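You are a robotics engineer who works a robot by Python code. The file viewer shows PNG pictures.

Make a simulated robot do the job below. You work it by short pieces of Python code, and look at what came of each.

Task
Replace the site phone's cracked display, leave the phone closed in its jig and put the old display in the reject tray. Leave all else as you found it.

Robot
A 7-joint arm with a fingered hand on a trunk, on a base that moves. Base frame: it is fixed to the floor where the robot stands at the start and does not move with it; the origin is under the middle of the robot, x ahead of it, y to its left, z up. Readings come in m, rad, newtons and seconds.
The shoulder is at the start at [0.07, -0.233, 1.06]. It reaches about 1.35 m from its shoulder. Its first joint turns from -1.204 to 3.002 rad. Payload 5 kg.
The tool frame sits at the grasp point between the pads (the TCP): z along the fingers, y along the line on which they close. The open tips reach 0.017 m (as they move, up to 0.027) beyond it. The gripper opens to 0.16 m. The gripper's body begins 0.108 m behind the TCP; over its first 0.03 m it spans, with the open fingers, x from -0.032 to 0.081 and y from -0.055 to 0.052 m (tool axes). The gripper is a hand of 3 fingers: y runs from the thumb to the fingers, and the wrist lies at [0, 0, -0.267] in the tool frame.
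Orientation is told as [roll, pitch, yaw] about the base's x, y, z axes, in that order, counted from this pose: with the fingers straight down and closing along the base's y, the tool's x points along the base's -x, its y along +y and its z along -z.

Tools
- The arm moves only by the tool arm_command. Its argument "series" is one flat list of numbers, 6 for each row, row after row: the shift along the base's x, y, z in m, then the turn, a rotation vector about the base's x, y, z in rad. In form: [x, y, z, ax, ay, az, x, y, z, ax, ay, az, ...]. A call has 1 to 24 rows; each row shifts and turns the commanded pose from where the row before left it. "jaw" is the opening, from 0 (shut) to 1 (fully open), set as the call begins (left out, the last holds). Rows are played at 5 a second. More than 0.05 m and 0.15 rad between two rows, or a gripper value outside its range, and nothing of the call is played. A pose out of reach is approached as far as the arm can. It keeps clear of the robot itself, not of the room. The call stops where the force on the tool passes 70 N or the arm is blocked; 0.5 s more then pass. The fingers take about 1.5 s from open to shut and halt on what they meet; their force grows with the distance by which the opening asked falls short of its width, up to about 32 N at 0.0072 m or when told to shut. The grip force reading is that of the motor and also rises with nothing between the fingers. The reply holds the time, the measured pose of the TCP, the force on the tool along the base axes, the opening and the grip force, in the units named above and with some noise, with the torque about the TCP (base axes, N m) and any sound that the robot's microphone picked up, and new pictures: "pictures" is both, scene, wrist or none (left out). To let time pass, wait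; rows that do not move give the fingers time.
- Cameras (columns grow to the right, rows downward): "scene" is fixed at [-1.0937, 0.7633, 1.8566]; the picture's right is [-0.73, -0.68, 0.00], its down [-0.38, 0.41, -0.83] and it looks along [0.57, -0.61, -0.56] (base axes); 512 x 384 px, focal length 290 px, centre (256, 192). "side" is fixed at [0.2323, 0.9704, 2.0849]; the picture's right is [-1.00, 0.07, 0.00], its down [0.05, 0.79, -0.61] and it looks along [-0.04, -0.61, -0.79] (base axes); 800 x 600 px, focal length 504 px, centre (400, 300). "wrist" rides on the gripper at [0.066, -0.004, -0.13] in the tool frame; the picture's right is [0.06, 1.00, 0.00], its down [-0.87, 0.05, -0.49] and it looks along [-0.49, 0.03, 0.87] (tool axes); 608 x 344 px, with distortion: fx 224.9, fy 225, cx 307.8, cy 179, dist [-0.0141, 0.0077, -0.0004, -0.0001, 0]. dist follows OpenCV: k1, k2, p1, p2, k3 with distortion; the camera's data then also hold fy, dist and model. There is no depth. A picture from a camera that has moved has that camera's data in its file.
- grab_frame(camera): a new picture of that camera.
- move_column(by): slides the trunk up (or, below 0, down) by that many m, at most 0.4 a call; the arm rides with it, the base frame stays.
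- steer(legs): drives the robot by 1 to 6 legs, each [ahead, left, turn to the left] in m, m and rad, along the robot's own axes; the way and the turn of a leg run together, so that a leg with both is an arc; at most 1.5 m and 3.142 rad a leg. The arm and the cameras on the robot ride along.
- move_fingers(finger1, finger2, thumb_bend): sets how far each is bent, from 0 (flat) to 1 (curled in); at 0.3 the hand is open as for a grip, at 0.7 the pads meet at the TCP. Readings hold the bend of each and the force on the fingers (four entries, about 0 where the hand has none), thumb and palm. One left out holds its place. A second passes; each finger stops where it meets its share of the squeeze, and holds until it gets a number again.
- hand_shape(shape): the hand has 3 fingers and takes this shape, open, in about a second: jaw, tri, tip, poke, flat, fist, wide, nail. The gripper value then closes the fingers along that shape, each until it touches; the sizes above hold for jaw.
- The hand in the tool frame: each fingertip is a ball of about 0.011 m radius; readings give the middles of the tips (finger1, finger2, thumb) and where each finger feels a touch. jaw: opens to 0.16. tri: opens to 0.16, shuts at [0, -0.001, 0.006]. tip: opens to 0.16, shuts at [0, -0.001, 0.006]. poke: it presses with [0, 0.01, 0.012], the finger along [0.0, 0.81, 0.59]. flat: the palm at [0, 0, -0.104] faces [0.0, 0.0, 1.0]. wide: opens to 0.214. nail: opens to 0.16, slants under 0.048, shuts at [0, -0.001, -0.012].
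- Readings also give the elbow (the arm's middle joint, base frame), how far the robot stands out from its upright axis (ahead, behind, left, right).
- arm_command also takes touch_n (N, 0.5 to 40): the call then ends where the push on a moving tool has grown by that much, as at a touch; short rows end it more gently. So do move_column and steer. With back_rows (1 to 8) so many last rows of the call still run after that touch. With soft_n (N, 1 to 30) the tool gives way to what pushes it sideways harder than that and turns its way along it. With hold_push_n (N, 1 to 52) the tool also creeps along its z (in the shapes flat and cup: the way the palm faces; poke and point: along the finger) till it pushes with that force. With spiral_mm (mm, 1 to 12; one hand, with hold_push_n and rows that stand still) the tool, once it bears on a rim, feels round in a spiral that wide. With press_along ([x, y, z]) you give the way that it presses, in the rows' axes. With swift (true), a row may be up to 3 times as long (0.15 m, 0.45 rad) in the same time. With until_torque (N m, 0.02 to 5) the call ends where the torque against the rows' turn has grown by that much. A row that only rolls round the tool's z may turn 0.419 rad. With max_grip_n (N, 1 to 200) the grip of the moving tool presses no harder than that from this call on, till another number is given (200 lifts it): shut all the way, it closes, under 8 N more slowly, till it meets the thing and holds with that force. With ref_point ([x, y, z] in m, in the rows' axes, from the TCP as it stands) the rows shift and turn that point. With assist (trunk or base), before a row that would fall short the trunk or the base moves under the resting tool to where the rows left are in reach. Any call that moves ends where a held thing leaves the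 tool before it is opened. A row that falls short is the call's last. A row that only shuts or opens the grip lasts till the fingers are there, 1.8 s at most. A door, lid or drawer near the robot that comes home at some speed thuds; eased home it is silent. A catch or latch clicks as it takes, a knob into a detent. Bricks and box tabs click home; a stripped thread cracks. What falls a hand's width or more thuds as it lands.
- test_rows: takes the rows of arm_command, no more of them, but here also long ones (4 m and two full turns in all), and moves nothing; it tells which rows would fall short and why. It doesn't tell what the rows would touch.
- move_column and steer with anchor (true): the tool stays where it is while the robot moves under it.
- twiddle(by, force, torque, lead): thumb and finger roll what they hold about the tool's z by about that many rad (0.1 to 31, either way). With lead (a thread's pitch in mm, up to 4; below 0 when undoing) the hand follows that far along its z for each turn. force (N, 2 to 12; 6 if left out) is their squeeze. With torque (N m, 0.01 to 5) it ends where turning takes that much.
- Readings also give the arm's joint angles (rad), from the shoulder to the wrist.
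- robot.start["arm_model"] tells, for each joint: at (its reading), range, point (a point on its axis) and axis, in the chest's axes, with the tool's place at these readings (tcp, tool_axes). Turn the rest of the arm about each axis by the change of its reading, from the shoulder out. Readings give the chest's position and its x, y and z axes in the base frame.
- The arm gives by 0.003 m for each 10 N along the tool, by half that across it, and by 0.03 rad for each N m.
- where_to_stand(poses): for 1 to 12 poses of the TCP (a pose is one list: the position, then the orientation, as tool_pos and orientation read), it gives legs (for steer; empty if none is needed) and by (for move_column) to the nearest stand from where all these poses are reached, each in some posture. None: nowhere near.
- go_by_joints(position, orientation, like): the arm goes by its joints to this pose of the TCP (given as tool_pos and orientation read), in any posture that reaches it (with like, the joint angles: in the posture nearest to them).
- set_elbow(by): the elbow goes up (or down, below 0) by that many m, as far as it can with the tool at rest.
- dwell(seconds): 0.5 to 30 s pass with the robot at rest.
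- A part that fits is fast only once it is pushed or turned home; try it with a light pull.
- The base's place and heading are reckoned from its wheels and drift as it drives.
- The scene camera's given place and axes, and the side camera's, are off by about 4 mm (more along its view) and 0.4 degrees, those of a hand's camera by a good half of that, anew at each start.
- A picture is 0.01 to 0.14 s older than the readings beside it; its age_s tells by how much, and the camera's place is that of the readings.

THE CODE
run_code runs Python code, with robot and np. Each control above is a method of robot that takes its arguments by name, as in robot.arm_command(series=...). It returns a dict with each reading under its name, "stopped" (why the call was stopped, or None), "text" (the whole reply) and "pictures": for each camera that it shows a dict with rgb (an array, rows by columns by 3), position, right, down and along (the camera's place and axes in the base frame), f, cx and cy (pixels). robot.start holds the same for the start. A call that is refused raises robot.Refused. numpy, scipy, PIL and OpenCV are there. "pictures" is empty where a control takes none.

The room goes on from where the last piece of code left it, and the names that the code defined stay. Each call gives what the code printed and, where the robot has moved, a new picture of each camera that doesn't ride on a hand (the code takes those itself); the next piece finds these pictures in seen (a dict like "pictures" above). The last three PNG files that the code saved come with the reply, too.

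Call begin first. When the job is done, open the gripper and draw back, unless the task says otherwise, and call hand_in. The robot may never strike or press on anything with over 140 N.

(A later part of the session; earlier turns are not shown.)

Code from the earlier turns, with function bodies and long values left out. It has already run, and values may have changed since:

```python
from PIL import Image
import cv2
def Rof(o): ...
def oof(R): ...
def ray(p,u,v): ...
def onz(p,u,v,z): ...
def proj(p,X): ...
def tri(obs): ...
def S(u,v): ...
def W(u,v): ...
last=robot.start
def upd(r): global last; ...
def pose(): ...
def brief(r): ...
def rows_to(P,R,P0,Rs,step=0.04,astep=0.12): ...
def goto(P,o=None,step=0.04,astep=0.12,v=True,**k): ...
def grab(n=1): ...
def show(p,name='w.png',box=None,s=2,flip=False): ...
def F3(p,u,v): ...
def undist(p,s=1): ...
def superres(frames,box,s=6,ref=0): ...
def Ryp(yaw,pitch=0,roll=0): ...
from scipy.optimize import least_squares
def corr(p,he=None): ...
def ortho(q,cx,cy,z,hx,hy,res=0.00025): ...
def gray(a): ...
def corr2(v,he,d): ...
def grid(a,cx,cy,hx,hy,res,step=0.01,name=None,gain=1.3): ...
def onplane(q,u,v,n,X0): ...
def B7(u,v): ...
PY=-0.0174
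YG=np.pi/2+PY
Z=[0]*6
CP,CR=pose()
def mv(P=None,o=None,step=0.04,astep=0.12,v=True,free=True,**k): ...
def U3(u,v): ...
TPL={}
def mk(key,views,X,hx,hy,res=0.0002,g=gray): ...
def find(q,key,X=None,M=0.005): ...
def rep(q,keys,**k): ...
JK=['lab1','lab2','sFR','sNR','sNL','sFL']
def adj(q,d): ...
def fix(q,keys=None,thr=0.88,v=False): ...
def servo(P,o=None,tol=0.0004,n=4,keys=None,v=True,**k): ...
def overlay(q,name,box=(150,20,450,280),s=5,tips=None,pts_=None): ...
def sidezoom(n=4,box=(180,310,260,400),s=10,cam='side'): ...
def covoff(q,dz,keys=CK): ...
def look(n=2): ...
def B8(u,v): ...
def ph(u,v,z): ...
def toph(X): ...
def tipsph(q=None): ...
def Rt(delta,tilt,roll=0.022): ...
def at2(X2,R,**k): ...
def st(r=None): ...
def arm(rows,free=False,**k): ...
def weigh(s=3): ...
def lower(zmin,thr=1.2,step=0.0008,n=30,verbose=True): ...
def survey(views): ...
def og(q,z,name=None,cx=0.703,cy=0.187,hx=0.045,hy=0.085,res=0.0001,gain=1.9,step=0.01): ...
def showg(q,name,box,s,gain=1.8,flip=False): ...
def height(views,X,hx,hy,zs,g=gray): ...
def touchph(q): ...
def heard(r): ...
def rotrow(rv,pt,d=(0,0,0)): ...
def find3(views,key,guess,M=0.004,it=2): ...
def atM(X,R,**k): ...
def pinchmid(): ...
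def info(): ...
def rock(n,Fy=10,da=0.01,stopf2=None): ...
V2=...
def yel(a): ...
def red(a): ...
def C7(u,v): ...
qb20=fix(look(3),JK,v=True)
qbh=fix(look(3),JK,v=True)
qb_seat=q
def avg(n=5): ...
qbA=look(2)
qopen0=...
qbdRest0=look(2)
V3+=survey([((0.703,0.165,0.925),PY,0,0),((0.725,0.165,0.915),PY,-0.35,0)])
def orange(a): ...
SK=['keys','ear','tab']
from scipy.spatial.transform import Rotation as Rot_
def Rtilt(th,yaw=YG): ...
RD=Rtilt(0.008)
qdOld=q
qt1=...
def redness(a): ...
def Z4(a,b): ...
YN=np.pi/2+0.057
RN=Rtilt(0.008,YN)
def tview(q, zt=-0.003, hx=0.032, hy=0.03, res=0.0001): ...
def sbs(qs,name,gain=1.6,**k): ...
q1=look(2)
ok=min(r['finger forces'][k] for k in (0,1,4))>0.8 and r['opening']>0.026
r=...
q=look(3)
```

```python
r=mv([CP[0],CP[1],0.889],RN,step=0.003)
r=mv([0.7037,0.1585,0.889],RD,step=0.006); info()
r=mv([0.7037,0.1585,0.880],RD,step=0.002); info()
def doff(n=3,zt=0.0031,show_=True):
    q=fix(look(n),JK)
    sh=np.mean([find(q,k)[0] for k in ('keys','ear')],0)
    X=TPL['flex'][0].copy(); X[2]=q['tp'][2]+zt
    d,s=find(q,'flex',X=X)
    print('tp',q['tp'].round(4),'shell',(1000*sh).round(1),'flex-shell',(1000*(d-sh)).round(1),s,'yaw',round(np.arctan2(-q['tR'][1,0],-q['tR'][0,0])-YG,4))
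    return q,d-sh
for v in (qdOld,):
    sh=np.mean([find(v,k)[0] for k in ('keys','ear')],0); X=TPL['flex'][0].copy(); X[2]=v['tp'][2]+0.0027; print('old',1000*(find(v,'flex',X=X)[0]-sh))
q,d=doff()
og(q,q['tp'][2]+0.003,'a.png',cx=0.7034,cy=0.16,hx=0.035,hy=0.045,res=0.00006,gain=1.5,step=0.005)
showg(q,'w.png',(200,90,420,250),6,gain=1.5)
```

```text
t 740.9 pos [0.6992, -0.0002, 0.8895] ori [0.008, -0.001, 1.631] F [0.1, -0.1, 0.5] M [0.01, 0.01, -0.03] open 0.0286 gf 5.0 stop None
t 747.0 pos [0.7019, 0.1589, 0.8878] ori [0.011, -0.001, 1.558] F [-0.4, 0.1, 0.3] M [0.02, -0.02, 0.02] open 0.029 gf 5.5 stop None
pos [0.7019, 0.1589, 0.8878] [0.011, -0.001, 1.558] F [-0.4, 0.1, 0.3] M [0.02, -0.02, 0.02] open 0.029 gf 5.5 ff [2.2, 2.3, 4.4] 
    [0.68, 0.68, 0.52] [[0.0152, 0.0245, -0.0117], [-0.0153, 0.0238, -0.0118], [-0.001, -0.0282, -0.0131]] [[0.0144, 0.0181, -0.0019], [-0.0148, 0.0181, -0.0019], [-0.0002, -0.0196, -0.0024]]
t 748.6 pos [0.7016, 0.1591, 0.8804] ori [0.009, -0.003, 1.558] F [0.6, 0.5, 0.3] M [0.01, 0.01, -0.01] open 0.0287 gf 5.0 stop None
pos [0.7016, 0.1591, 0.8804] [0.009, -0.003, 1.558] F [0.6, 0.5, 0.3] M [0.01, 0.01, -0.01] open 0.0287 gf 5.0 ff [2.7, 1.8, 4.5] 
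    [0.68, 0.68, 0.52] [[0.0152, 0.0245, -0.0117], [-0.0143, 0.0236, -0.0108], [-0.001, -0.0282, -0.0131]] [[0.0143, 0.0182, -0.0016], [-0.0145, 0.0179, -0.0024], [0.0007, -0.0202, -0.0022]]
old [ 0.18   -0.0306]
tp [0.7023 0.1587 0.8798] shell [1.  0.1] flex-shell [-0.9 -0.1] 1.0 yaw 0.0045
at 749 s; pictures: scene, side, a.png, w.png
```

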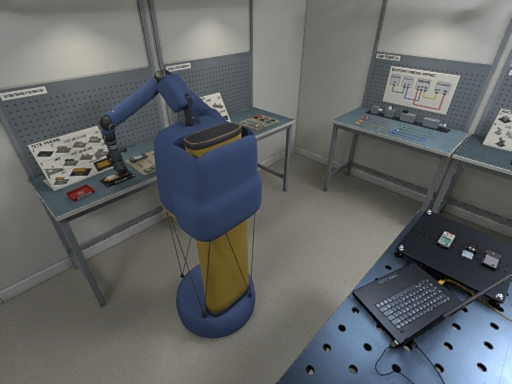

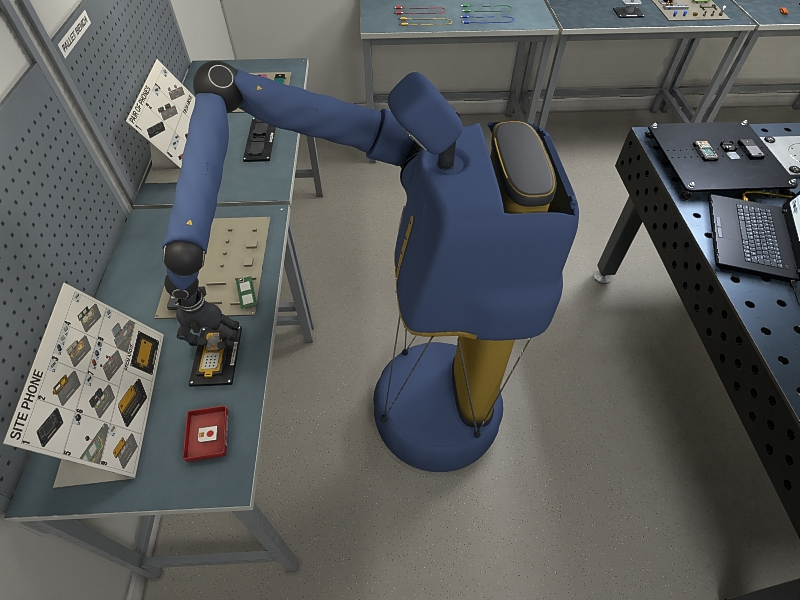

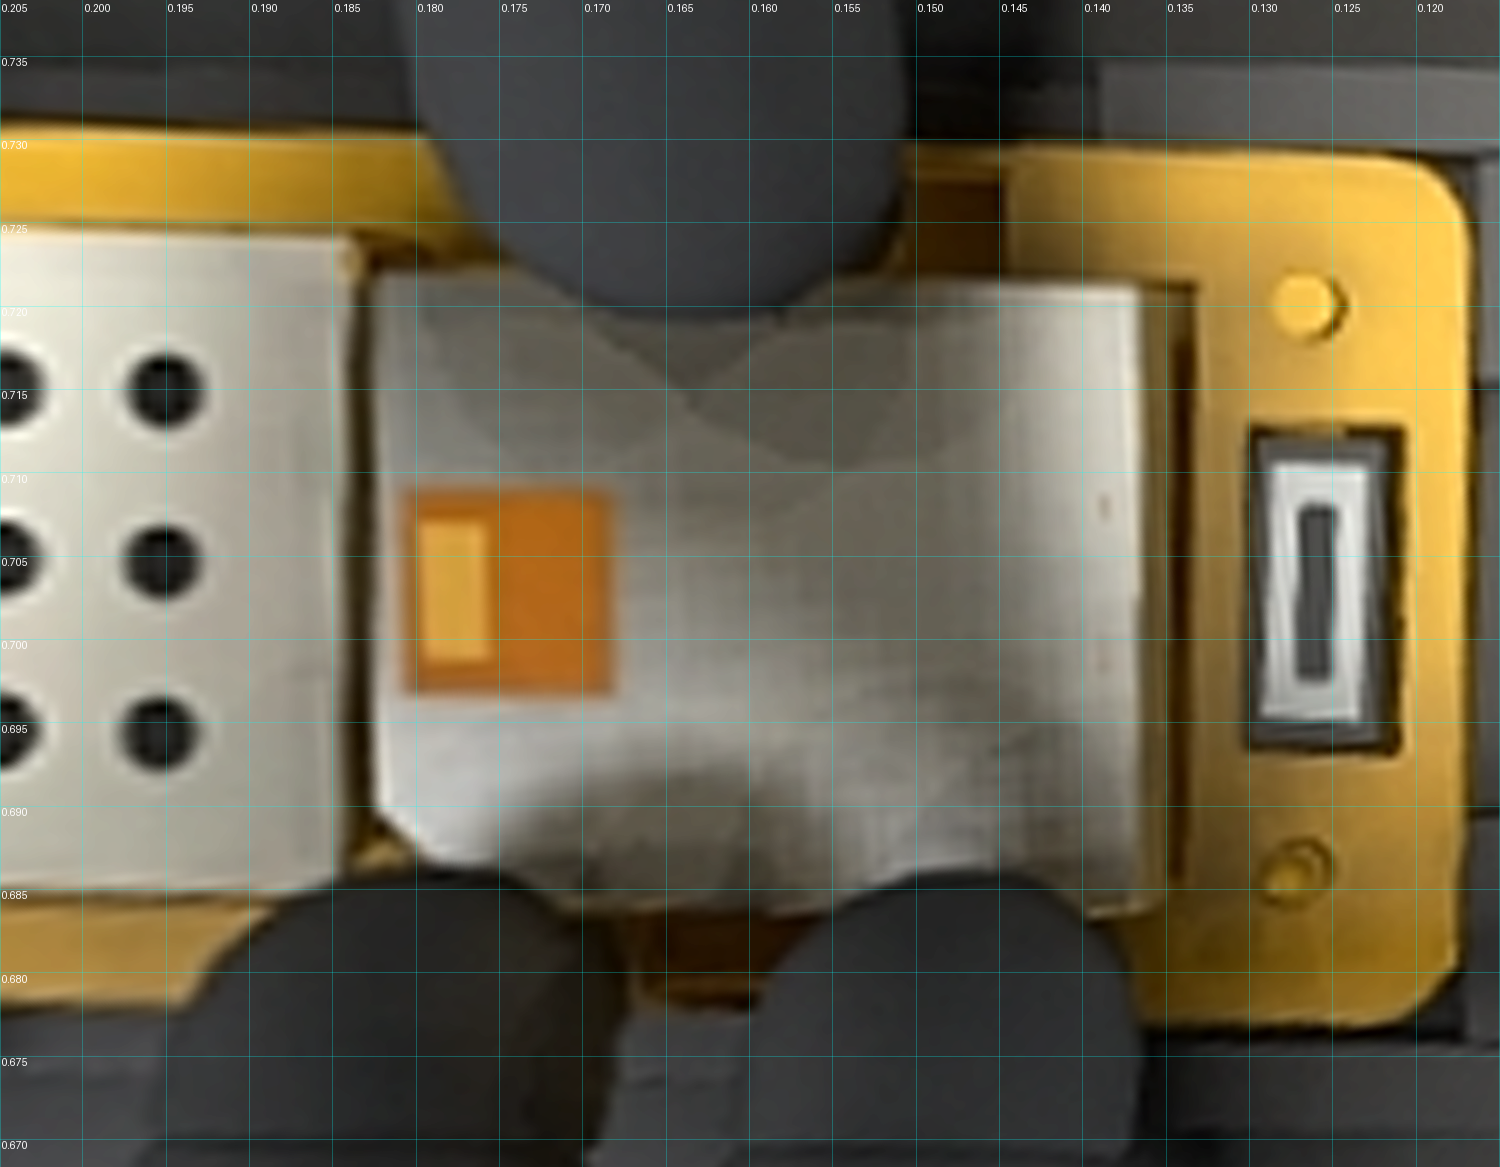

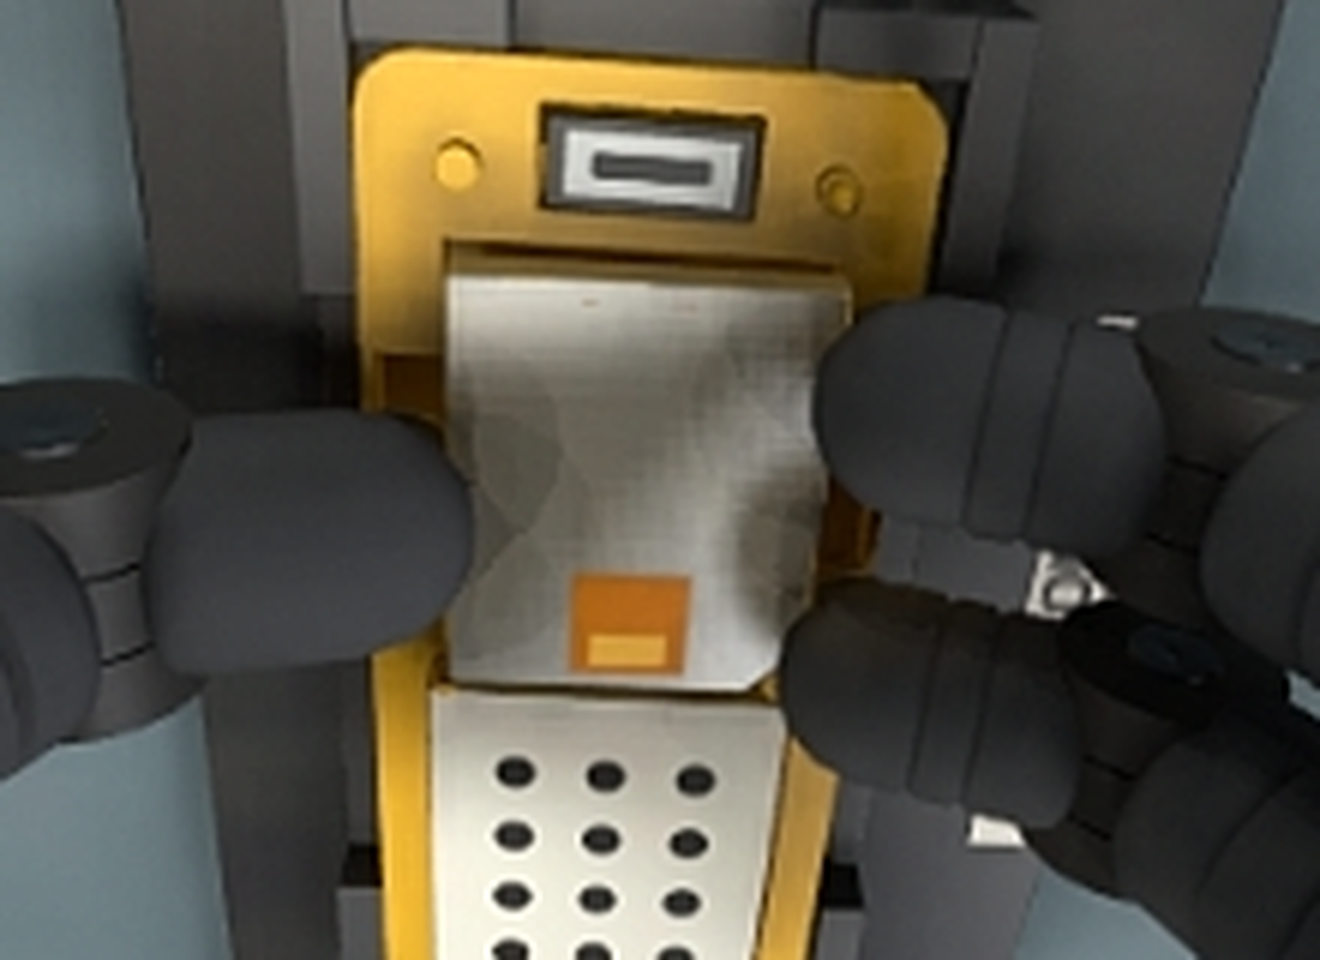

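```python
for i in range(10):
    c=np.clip(-0.7*d,-0.0008,0.0008) if np.all(np.isfinite(d)) else np.zeros(2)
    c[np.abs(d)<0.0002]=0
    r=arm([[float(c[0]),float(c[1]),-0.0008,0,0,0],Z,Z,Z]); print(CP.round(4),end=' '); st()
    q,d=doff(2)
    if r['stopped'] or r['mean force'][2]>0.8 or CP[2]<0.8725: break
info()
showg(q,'w.png',(200,90,420,250),6,gain=1.5)
```

```text
[0.7043 0.1585 0.8792] pos [0.7034, 0.1595, 0.879] [0.011, -0.003, 1.558] F [0.37, -0.21, -0.14] M [-0.01, 0.03, 0.01] open 0.0285 gf 5.1 ff [2.8, 1.7, 4.5] 
tp [0.7032 0.1592 0.8788] shell [1.  0.1] flex-shell [-0.   0.4] 1.0 yaw 0.0047
[0.7043 0.1583 0.8784] pos [0.7022, 0.1571, 0.8785] [0.011, -0.003, 1.558] F [-0.05, 0.18, -0.01] M [-0.02, -0.02, 0.01] open 0.0285 gf 5.0 ff [2.7, 1.8, 4.5] 
tp [0.7028 0.1584 0.8777] shell [1.  0.1] flex-shell [-0.4 -0.5] 1.0 yaw 0.0043
[0.7046 0.1586 0.8776] pos [0.7035, 0.1595, 0.8771] [0.011, -0.003, 1.558] F [0.01, 0.0, -0.11] M [0.02, 0.0, -0.01] open 0.0285 gf 5.2 ff [2.9, 1.7, 4.5] 
tp [0.7035 0.1587 0.8776] shell [1.  0.2] flex-shell [ 0.2 -0.2] 1.0 yaw 0.0045
[0.7046 0.1588 0.8768] pos [0.7039, 0.1595, 0.8775] [0.011, -0.003, 1.558] F [0.1, 0.09, -0.29] M [-0.01, -0.04, 0.0] open 0.0285 gf 5.8 ff [2.9, 1.9, 4.5] 
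tp [0.7031 0.1595 0.8765] shell [1.  0.2] flex-shell [-0.2  0.5] 1.0 yaw 0.0045
[0.7047 0.1584 0.876 ] pos [0.7022, 0.1586, 0.8755] [0.011, -0.003, 1.558] F [0.17, 0.12, -0.02] M [-0.01, -0.02, 0.0] open 0.0285 gf 5.1 ff [2.6, 1.8, 4.5] 
tp [0.7032 0.159  0.8759] shell [0.9 0.1] flex-shell [0. 0.] 1.0 yaw 0.0045
[0.7047 0.1584 0.8752] pos [0.704, 0.1592, 0.875] [0.009, -0.003, 1.557] F [-1.11, 0.06, 0.08] M [0.0, 0.02, -0.04] open 0.0285 gf 4.5 ff [2.6, 2.4, 3.7] 
tp [0.7033 0.1589 0.8748] shell [1.  0.1] flex-shell [ 0.1 -0.1] 1.0 yaw 0.0042
[0.7047 0.1584 0.8744] pos [0.704, 0.1592, 0.875] [0.011, -0.003, 1.557] F [-1.11, -0.17, -0.19] M [-0.02, -0.01, -0.03] open 0.0285 gf 5.5 ff [2.7, 2.4, 3.8] 
tp [0.7034 0.1588 0.8748] shell [1.  0.1] flex-shell [ 0.1 -0.1] 1.0 yaw 0.0038
[0.7047 0.1584 0.8736] pos [0.7045, 0.1594, 0.8742] [0.011, -0.003, 1.557] F [-1.62, -0.11, 0.96] M [0.04, 0.02, -0.04] open 0.0285 gf 5.0 ff [2.9, 3.2, 4.1] 
tp [0.7034 0.1587 0.874 ] shell [1.  0.1] flex-shell [ 0.2 -0.2] 1.0 yaw 0.0036
pos [0.7045, 0.1594, 0.8742] [0.011, -0.003, 1.557] F [-1.62, -0.11, 0.96] M [0.04, 0.02, -0.04] open 0.0285 gf 5.0 ff [2.9, 3.2, 4.1] 
    [0.68, 0.68, 0.52] [[0.0154, 0.0247, -0.01], [-0.0151, 0.024, -0.0112], [-0.001, -0.0282, -0.0131]] [[0.0159, 0.0179, -0.0027], [-0.0151, 0.0188, -0.0011], [-0.0004, -0.0205, -0.0021]]
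at 756 s; pictures: scene, side, w.png
```

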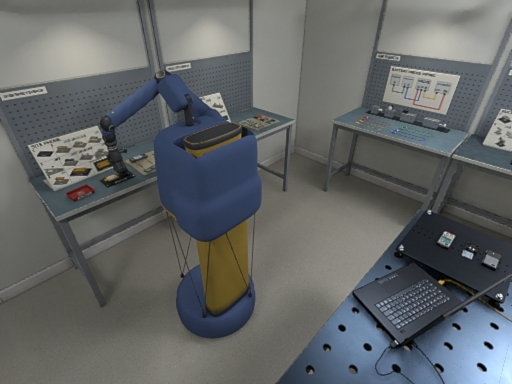

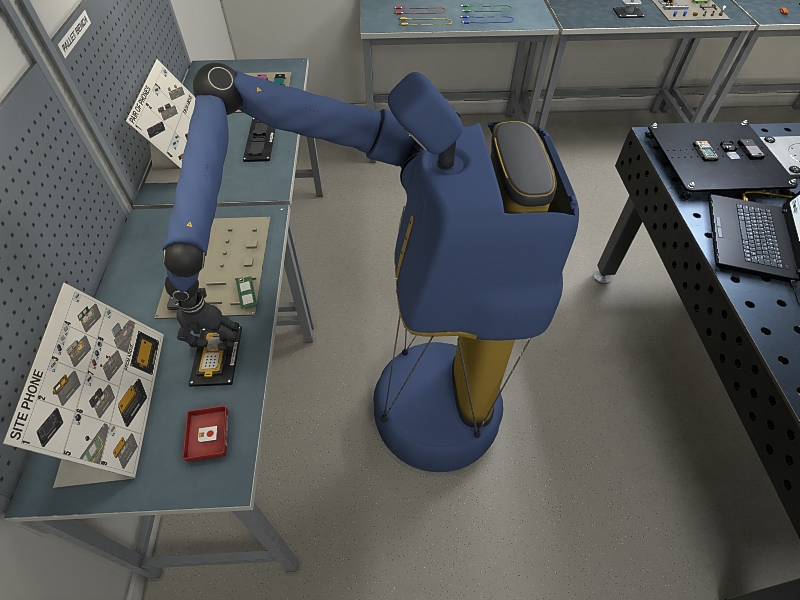

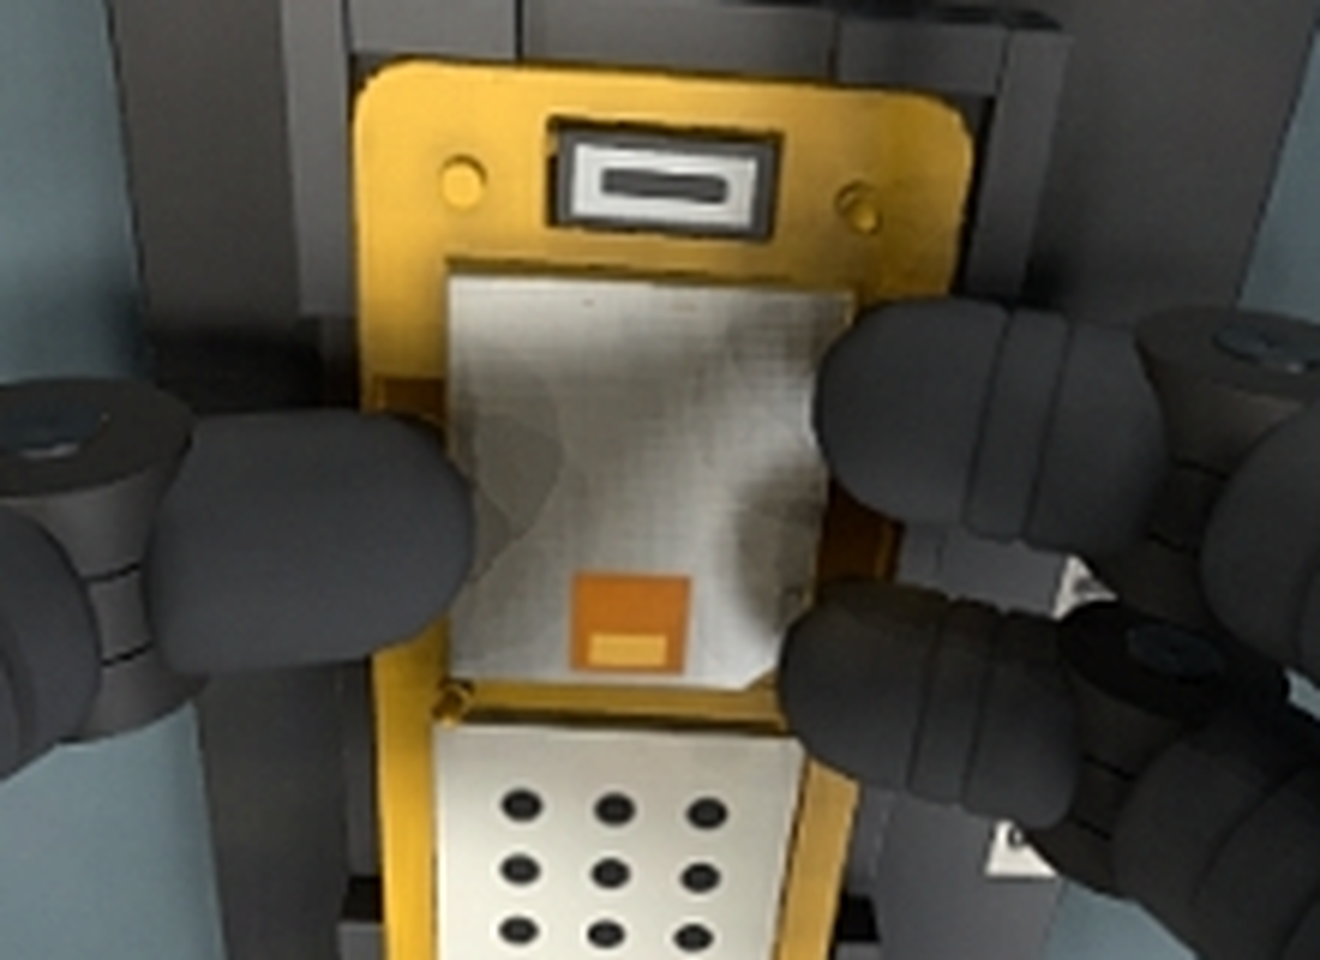

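```python
arm([[-0.0008,0,0.0004,0,0,0],Z,Z,Z]); st()
arm([Z]*6,jaw=0.225); info()
mv(CP+[0,0,0.012],step=0.002)
mv([0.7033,0.17,0.93],[0,0,YG],v=False)
r=upd(robot.hand_shape(shape='jaw')); arm([Z]*6,jaw=0.8)
V5=survey([((0.7033,0.175,0.925),YG,0,0),((0.7033,0.205,0.905),YG,0,0),((0.700,0.175,0.93),YG+0.45,0,0),((0.700,0.175,0.93),YG-0.6,0,0)])
mv([0.703,0.17,0.96],[0,0,0.6],v=False)
V5+=survey([((0.703,0.165,0.925),PY,0,0),((0.725,0.165,0.915),PY,-0.35,0)])
for v in V5: rep(v,SK+['flex'])
zs=np.arange(0.872,0.882,0.0001)
print('flex',height(V5,(0.7035,0.175),0.008,0.006,zs,g=orange),'old',height(V3,(0.7025,0.175),0.008,0.006,zs,g=orange))
print('keys',height(V5,(0.705,0.217),0.015,0.018,zs),'old',height(V3,(0.704,0.217),0.015,0.018,zs))
showg(V5[-1],'a.png',(150,40,470,240),5,gain=1.4)
ims=[ortho(q,0.7025,0.160,0.8766,0.035,0.045,0.00006).astype(np.float32) for q in V5[:5]]
grid(np.median(ims,0).astype(np.uint8),0.7025,0.160,0.035,0.045,0.00006,gain=1.3,name='b.png',step=0.005)
```

```text
pos [0.7018, 0.1589, 0.874] [0.009, -0.003, 1.558] F [-0.06, 0.23, 0.47] M [-0.02, -0.02, 0.01] open 0.0284 gf 5.2 ff [2.0, 2.3, 4.6] 
pos [0.7018, 0.1589, 0.874] [0.011, -0.003, 1.558] F [-0.08, 0.26, 0.17] M [0.0, 0.01, -0.03] open 0.0342 gf 0.0 ff [0.1, 0.3, 0.0] 
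    [0.66, 0.66, 0.5] [[0.0152, 0.0281, -0.0114], [-0.015, 0.0282, -0.0111], [0.0008, -0.0315, -0.0127]] [None, [-0.0122, 0.0215, -0.0012], None]
t 760.4 pos [0.7027, 0.1584, 0.8868] ori [0.011, -0.003, 1.558] F [-0.3, -0.3, 0.2] M [0.02, -0.01, -0.04] open 0.0357 gf 0.1 stop None
['lab1', 'lab2', 'sFR', 'sNR', 'sNL', 'sFL'] [ 1.2544 -0.0179 -0.4511  0.0601 -1.1081 -0.4417] rms 0.33
['lab1', 'lab2', 'sNL', 'sFL'] [ 0.2463 -0.2733  0.0823  0.2811  0.5467  0.6821] rms 0.35
['lab1', 'lab2', 'sNR', 'sNL', 'sFL'] [-0.3956  0.943  -0.8064  0.1623  0.7379  0.5341] rms 0.48
['lab1', 'lab2', 'sFR', 'sFL'] [ 0.2873 -0.4155 -0.0052 -0.2014 -0.891  -0.7562] rms 0.14
['lab1', 'lab2', 'sFR', 'sNL'] [-0.1867 -1.311  -0.1943 -3.0891 -0.1767 -0.7779] rms 0.33
['sFR', 'sNL'] [ 0.5006 -0.7455 -0.5328 -2.0043 -1.5521 -1.4765] rms 0.15
keys(0.6,0.0|0.99) ear(0.7,-0.1|0.97) tab(0.6,0.1|0.99) flex(0.3,-0.5|1.00)
keys(0.6,-0.1|0.98) ear(0.7,-0.1|0.97) tab(0.7,-0.0|0.99) flex(0.5,-0.6|1.00)
keys(0.6,-0.1|0.99) ear(0.6,-0.2|0.98) tab(0.8,0.0|0.99) flex(0.4,-0.6|1.00)
keys(0.8,-0.1|0.98) ear(0.8,-0.1|0.98) tab(0.6,-0.1|0.99) flex(0.7,-0.3|0.99)
keys(0.9,-0.1|0.98) ear(0.9,-0.2|0.98) tab(-1.1,-2.9|0.43) flex(0.8,-0.6|1.00)
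keys(1.1,-0.0|0.96) ear(1.0,-0.1|0.97) tab(0.8,0.1|0.97) flex(1.0,-0.5|1.00)
flex (0.8774, 0.99) old (0.8769, 0.98)
keys (0.8771, 0.97) old (0.8765, 0.95)
at 774 s; pictures: scene, side, a.png, b.png
```

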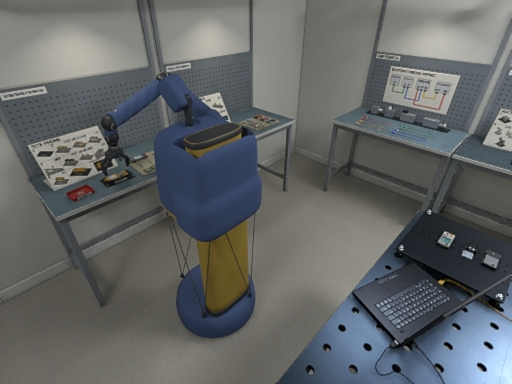

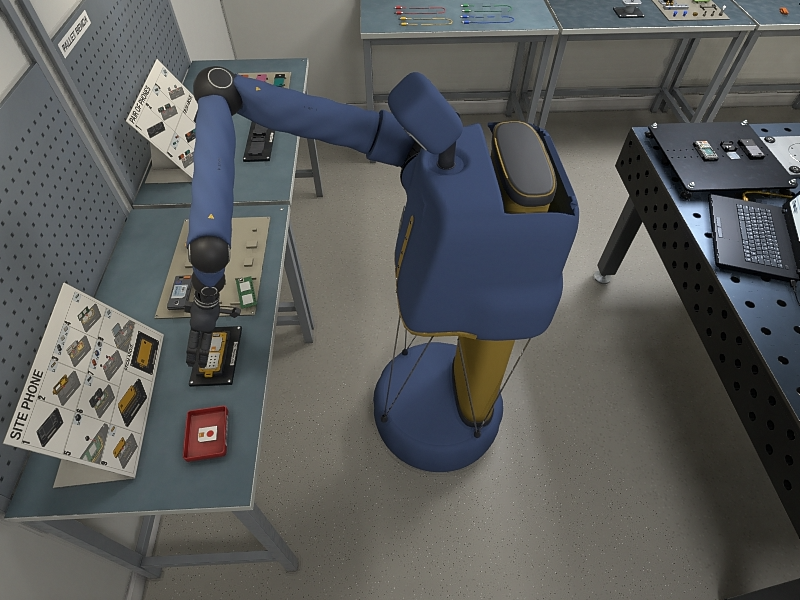

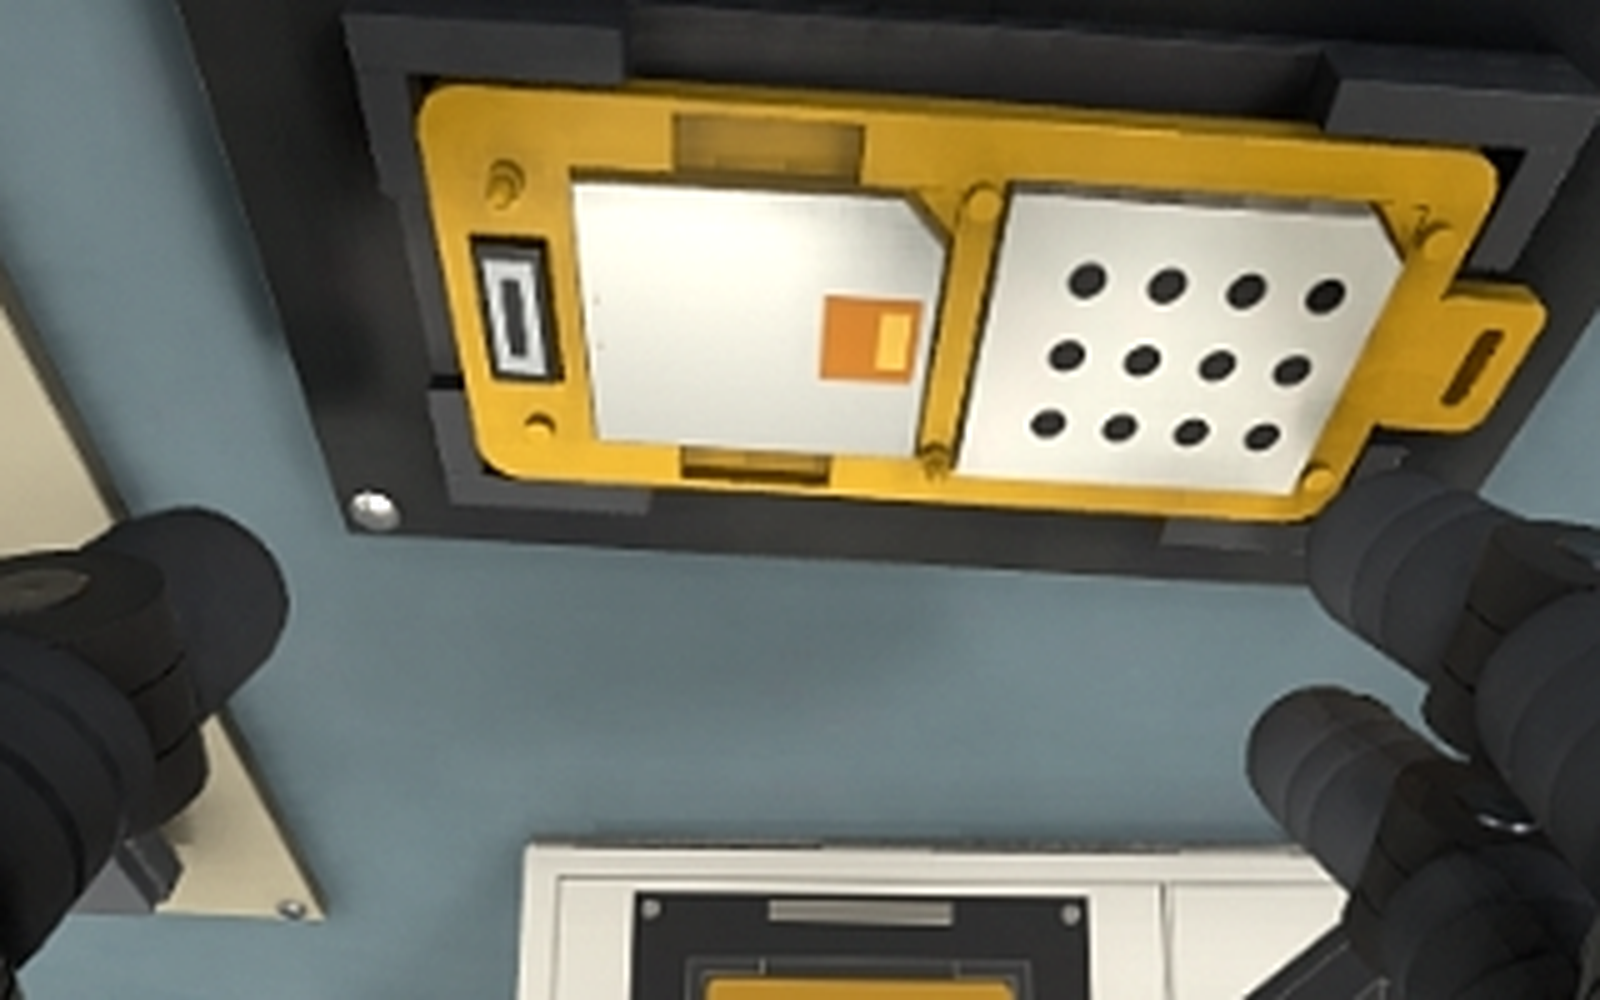

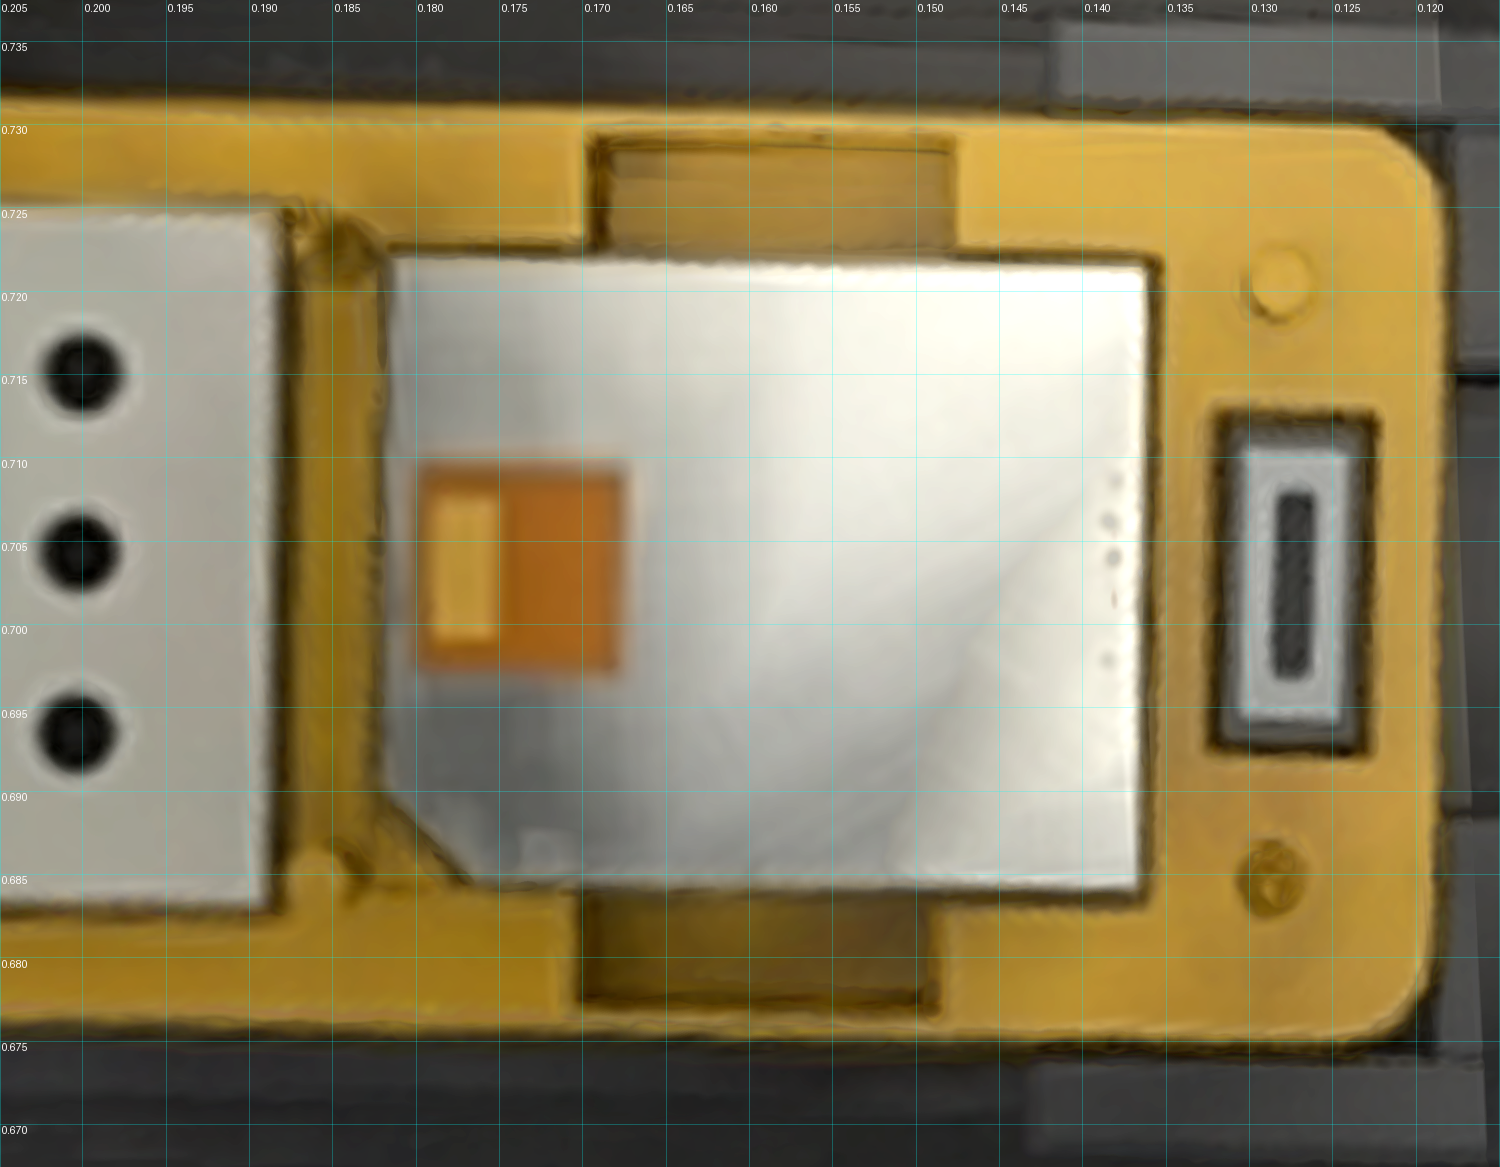

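```python
def gold(a):
    a=a.astype(np.float32); g=a[...,0]-0.55*a[...,1]-0.45*a[...,2]; return g-cv2.GaussianBlur(g,(0,0),10)
DOTS=[(0.7218,0.2253),(0.7214,0.2141),(0.7125,0.2358),(0.6925,0.2378),(0.686,0.2283),(0.706,0.1952),(0.6938,0.1888),(0.6885,0.1836),(0.7213,0.1774),(0.7196,0.1577),(0.6852,0.172),(0.6848,0.157)]
DK=[]
for i,(x,y) in enumerate(DOTS):
    mk('d%d'%i,[qbh,qb_seat],(x,y,0.8782),0.002,0.002 if i<11 else 0.005,g=gold); DK.append('d%d'%i)
def hp(a): g=gray(a); return g-cv2.GaussianBlur(g,(0,0),8)
mk('tr',[qbh,qb_seat],(0.690,0.1385,0.8782),0.0065,0.004,g=hp); DK+=['tr','bK','bC','bF']
BC=np.array([0.7028,0.1822,0.8782])   # board centre when it was seated
def vcam(q,p):
    # camera as seen from a board moved by p=(dx,dy,dz,rx,ry,rz) about BC
    R=Rot_.from_rotvec(p[3:]).as_matrix(); o=dict(q)
    o['position']=R.T@(q['position']-BC-p[:3])+BC
    for k in('right','down','along'): o[k]=R.T@q[k]
    return o
def bpose(q,p0,Ms=(0.003,0.0015,0.001),v=True,thr=0.7,keys=None):
    p=np.array(p0,float)
    for M in Ms:
        c=vcam(q,p); ob=[]
        for k in keys or DK:
            X=TPL[k][0]; d,s=find(c,k,M=M)
            if s>thr: ob.append((k,X,proj(c,X+np.r_[d,0])[0]))
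        f=lambda p_: np.concatenate([(proj(vcam(q,p_),X)[0]-uv)/0.25 for k,X,uv in ob]+[(p_[3:5]-np.array(p0)[3:5])/0.02])
        s=least_squares(f,p,x_scale=0.001,loss='soft_l1',f_scale=1); p=s.x
    if v: print('n',len(ob),'rms',np.sqrt(np.mean(s.fun[:-2]**2)).round(2),'shift',(1000*p[:3]).round(1),'rot',p[3:].round(4))
    return p
def btool(q,p):
    R=Rot_.from_rotvec(p[3:]).as_matrix()
    c=q['tR'].T@(BC+p[:3]-q['tp']); Rr=Rot_.from_matrix(R@Rof([0,0,YG])@q['tR'].T).as_rotvec()
    print('  board centre top in tool',(1000*c).round(1),'rot rel',Rr.round(4)); return c,Rr
for v in (qb_seat,qbh,qb20,V2[1]): btool(v,bpose(v,np.zeros(6)))
for v in (qbA,qopen0,qbdRest0): btool(v,bpose(v,np.r_[v['tp']+[-0.001,0.0017,0.003]-BC,0,0,0]))
YB=np.pi/2+0.263
mv([0.68,0.05,0.96],[0,0,YG],v=False)
mv([0.6385,-0.037,0.905],[0,0,YB])
q=look(3); pB=bpose(q,np.r_[np.array([0.6385,-0.0355,0.8665])-BC,0,0,0.263-PY],Ms=(0.004,0.002,0.001)); print(BC+pB[:3]); btool(q,pB)
og(vcam(q,pB),0.8782,'a.png',gain=1.5)
```

```text
n 16 rms 0.26 shift [ 0.   0.1 -0. ] rot [ 0.0005 -0.0021 -0.0002]
  board centre top in tool [ 0.2 -1.  -3.7] rot rel [ 0.0025 -0.0023 -0.0009]
n 16 rms 0.32 shift [ 0.  -0.1  0.2] rot [ 0.0008 -0.0018 -0.0002]
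  board centre top in tool [-0.2 -0.7  9.8] rot rel [ 0.0001 -0.0021 -0.0015]
n 15 rms 0.53 shift [ 0.1 -0.2  0.2] rot [ 0.0028 -0.0001  0.0007]
  board centre top in tool [14.2 -0.3 42.5] rot rel [ 0.0035  0.001  -0.0012]
n 16 rms 0.74 shift [ 0.1 -0.2 -0.1] rot [ 0.0056 -0.0011  0.0005]
  board centre top in tool [ 9.3 -1.  37.7] rot rel [ 0.0112 -0.0008  0.0005]
n 16 rms 0.71 shift [-1.   0.8 10.6] rot [-0.0057 -0.0331  0.0039]
  board centre top in tool [-1.8  1.8 -3. ] rot rel [-0.0031 -0.0335  0.0036]
n 16 rms 0.62 shift [-66.2   0.   13.8] rot [-0.0053 -0.0333  0.0047]
  board centre top in tool [-1.8  1.8 -3. ] rot rel [-0.0035 -0.0334  0.003 ]
n 16 rms 0.54 shift [ -64.7 -225.9  -11. ] rot [ 0.0011 -0.0258  0.0051]
  board centre top in tool [-1.8  2.2 -2.7] rot rel [ 0.0027 -0.0271  0.0045]
t 778.2 pos [0.6369, -0.0362, 0.906] ori [-0.004, -0.002, 1.83] F [-0.2, 0.0, -0.5] M [0.01, 0.03, 0.0] open 0.1264 gf 0.0 stop None
n 16 rms 0.5 shift [ -64.2 -218.8  -10.3] rot [ 0.0013 -0.0038  0.2807]
[ 0.6386 -0.0366  0.8679]
  board centre top in tool [ 1.2 -2.2 38.2] rot rel [-0.0022 -0.0013  0.0033]
at 778 s; pictures: scene, side, a.png
```

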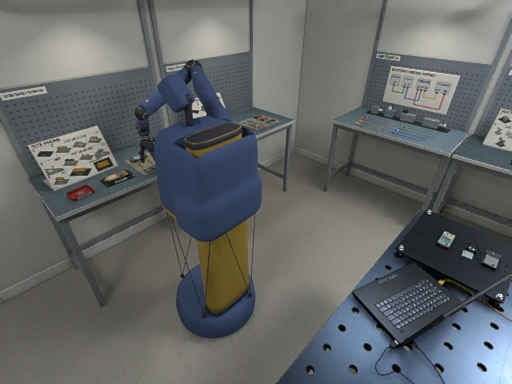

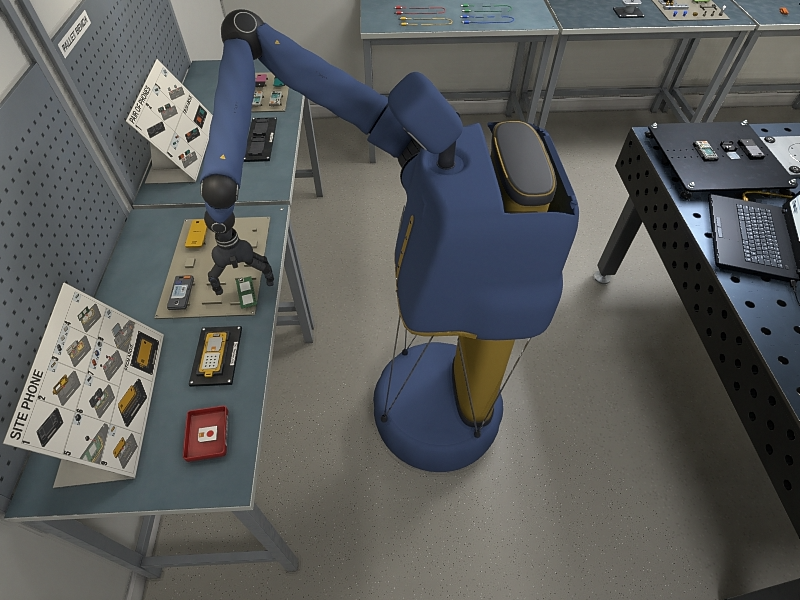

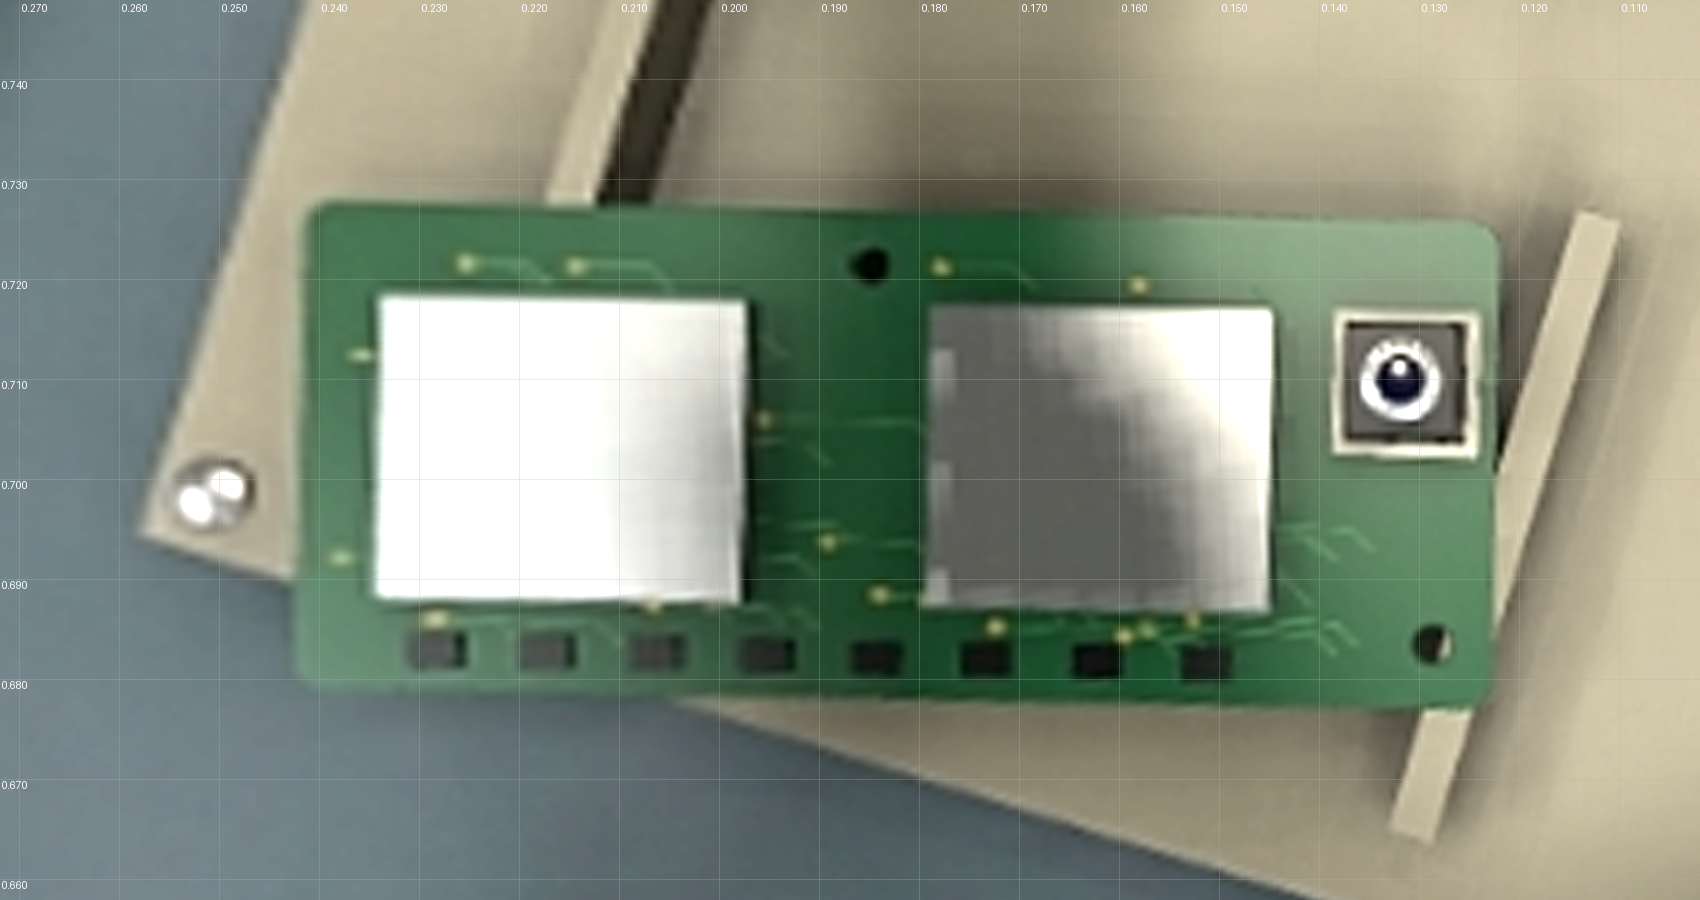

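```python
zs=np.arange(0.876,0.884,0.0002)
def wht(a): return np.clip(a.astype(np.float32).min(2),0,90)
print(height(V2,(0.703,0.215),0.019,0.021,zs,g=wht),height(V2,(0.702,0.162),0.019,0.020,zs,g=wht))
mv([0.6385,-0.037,0.92],[0,0,YB],v=False)
r=upd(robot.hand_shape(shape='nail')); arm([Z]*8,jaw=0.06)
RB=Rot_.from_rotvec([0,0,pB[5]]).as_matrix()
def bw(x,y,z=0.8782,p=None):
    p=pB if p is None else p
    return Rot_.from_rotvec([0,0,p[5]]).as_matrix()@(np.array([x,y,z])-BC)+BC+p[:3]
Pc=bw(0.7025,0.162); print(Pc)
RBt=Rtilt(0.008,YB)
mv([Pc[0]+0.001,Pc[1],0.885],RBt); mv([Pc[0]+0.001,Pc[1],0.873],RBt,step=0.004)
lower(0.863,thr=0.6,step=0.0006); info()
q=look(3); p=bpose(q,pB); btool(q,p); print(q['tp'])
showg(q,'w.png',(200,60,420,260),6,gain=1.5)
```

```text
(0.8812, 0.95) (0.8812, 0.81)
[ 0.6439 -0.0561  0.8679]
t 785.7 pos [0.6446, -0.0551, 0.8857] ori [0.005, 0.002, 1.83] F [0.1, 0.3, 0.2] M [-0.01, 0.0, -0.02] open 0.0103 gf 0.2 stop None
t 787.0 pos [0.6438, -0.0557, 0.8726] ori [0.005, 0.002, 1.83] F [-0.4, -0.1, -0.2] M [-0.04, 0.0, -0.01] open 0.0103 gf 0.0 stop None
0.8724 pos [0.6442, -0.0559, 0.8723] [0.005, 0.002, 1.83] F [0.04, -0.19, 0.15] M [0.03, -0.02, -0.02] open 0.0103 gf 0.2 ff [0.0, 0.0, 0.0] 
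0.8718 pos [0.645, -0.0547, 0.8715] [0.005, 0.002, 1.83] F [0.0, -0.06, 0.13] M [-0.01, 0.01, -0.01] open 0.0103 gf 0.1 ff [0.0, 0.0, 0.1] 
0.8712 pos [0.6441, -0.055, 0.8696] [0.005, 0.002, 1.83] F [-0.03, 0.06, 0.4] M [0.0, 0.0, -0.01] open 0.0103 gf 0.1 ff [0.0, 0.0, 0.1] 
0.8706 pos [0.6441, -0.055, 0.8696] [0.005, 0.002, 1.83] F [0.14, 0.06, -0.22] M [-0.02, -0.02, 0.01] open 0.0103 gf 0.0 ff [0.1, 0.0, 0.0] 
0.8700 pos [0.6437, -0.0545, 0.8694] [0.005, 0.002, 1.83] F [0.08, 0.01, -0.14] M [0.01, 0.0, 0.0] open 0.0103 gf 0.0 ff [0.0, 0.1, 0.0] 
0.8694 pos [0.644, -0.0557, 0.8691] [0.005, 0.002, 1.83] F [-0.22, 0.08, -0.07] M [0.04, 0.01, -0.02] open 0.0103 gf 0.1 ff [0.0, 0.0, 0.1] 
0.8688 pos [0.644, -0.0557, 0.869] [0.005, 0.002, 1.83] F [-0.18, -0.08, 0.06] M [0.05, 0.0, -0.03] open 0.0103 gf 0.1 ff [0.0, 0.0, 0.0] 
0.8682 pos [0.6434, -0.0557, 0.8679] [0.005, 0.002, 1.83] F [0.68, -0.11, 1.89] M [-0.01, -0.03, 0.02] open 0.0101 gf 0.0 ff [0.2, 0.8, 1.4] 
pos [0.6434, -0.0557, 0.8679] [0.005, 0.002, 1.83] F [0.68, -0.11, 1.89] M [-0.01, -0.03, 0.02] open 0.0101 gf 0.0 ff [0.2, 0.8, 1.4] 
    [0.72, 0.73, 0.59] [[0.0157, 0.0147, -0.0115], [-0.0147, 0.0152, -0.0122], [-0.0002, -0.0168, -0.0142]] [None, [-0.0144, 0.0135, -0.0026], [0.0001, -0.0163, -0.0016]]
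n 10 rms 0.45 shift [ -63.5 -218.4  -10.5] rot [0.0008 0.0027 0.282 ]
  board centre top in tool [-19.8  -0.4   1. ] rot rel [ 0.0007 -0.0027  0.0051]
[ 0.6439 -0.0554  0.8687]
at 794 s; pictures: scene, side, w.png
```

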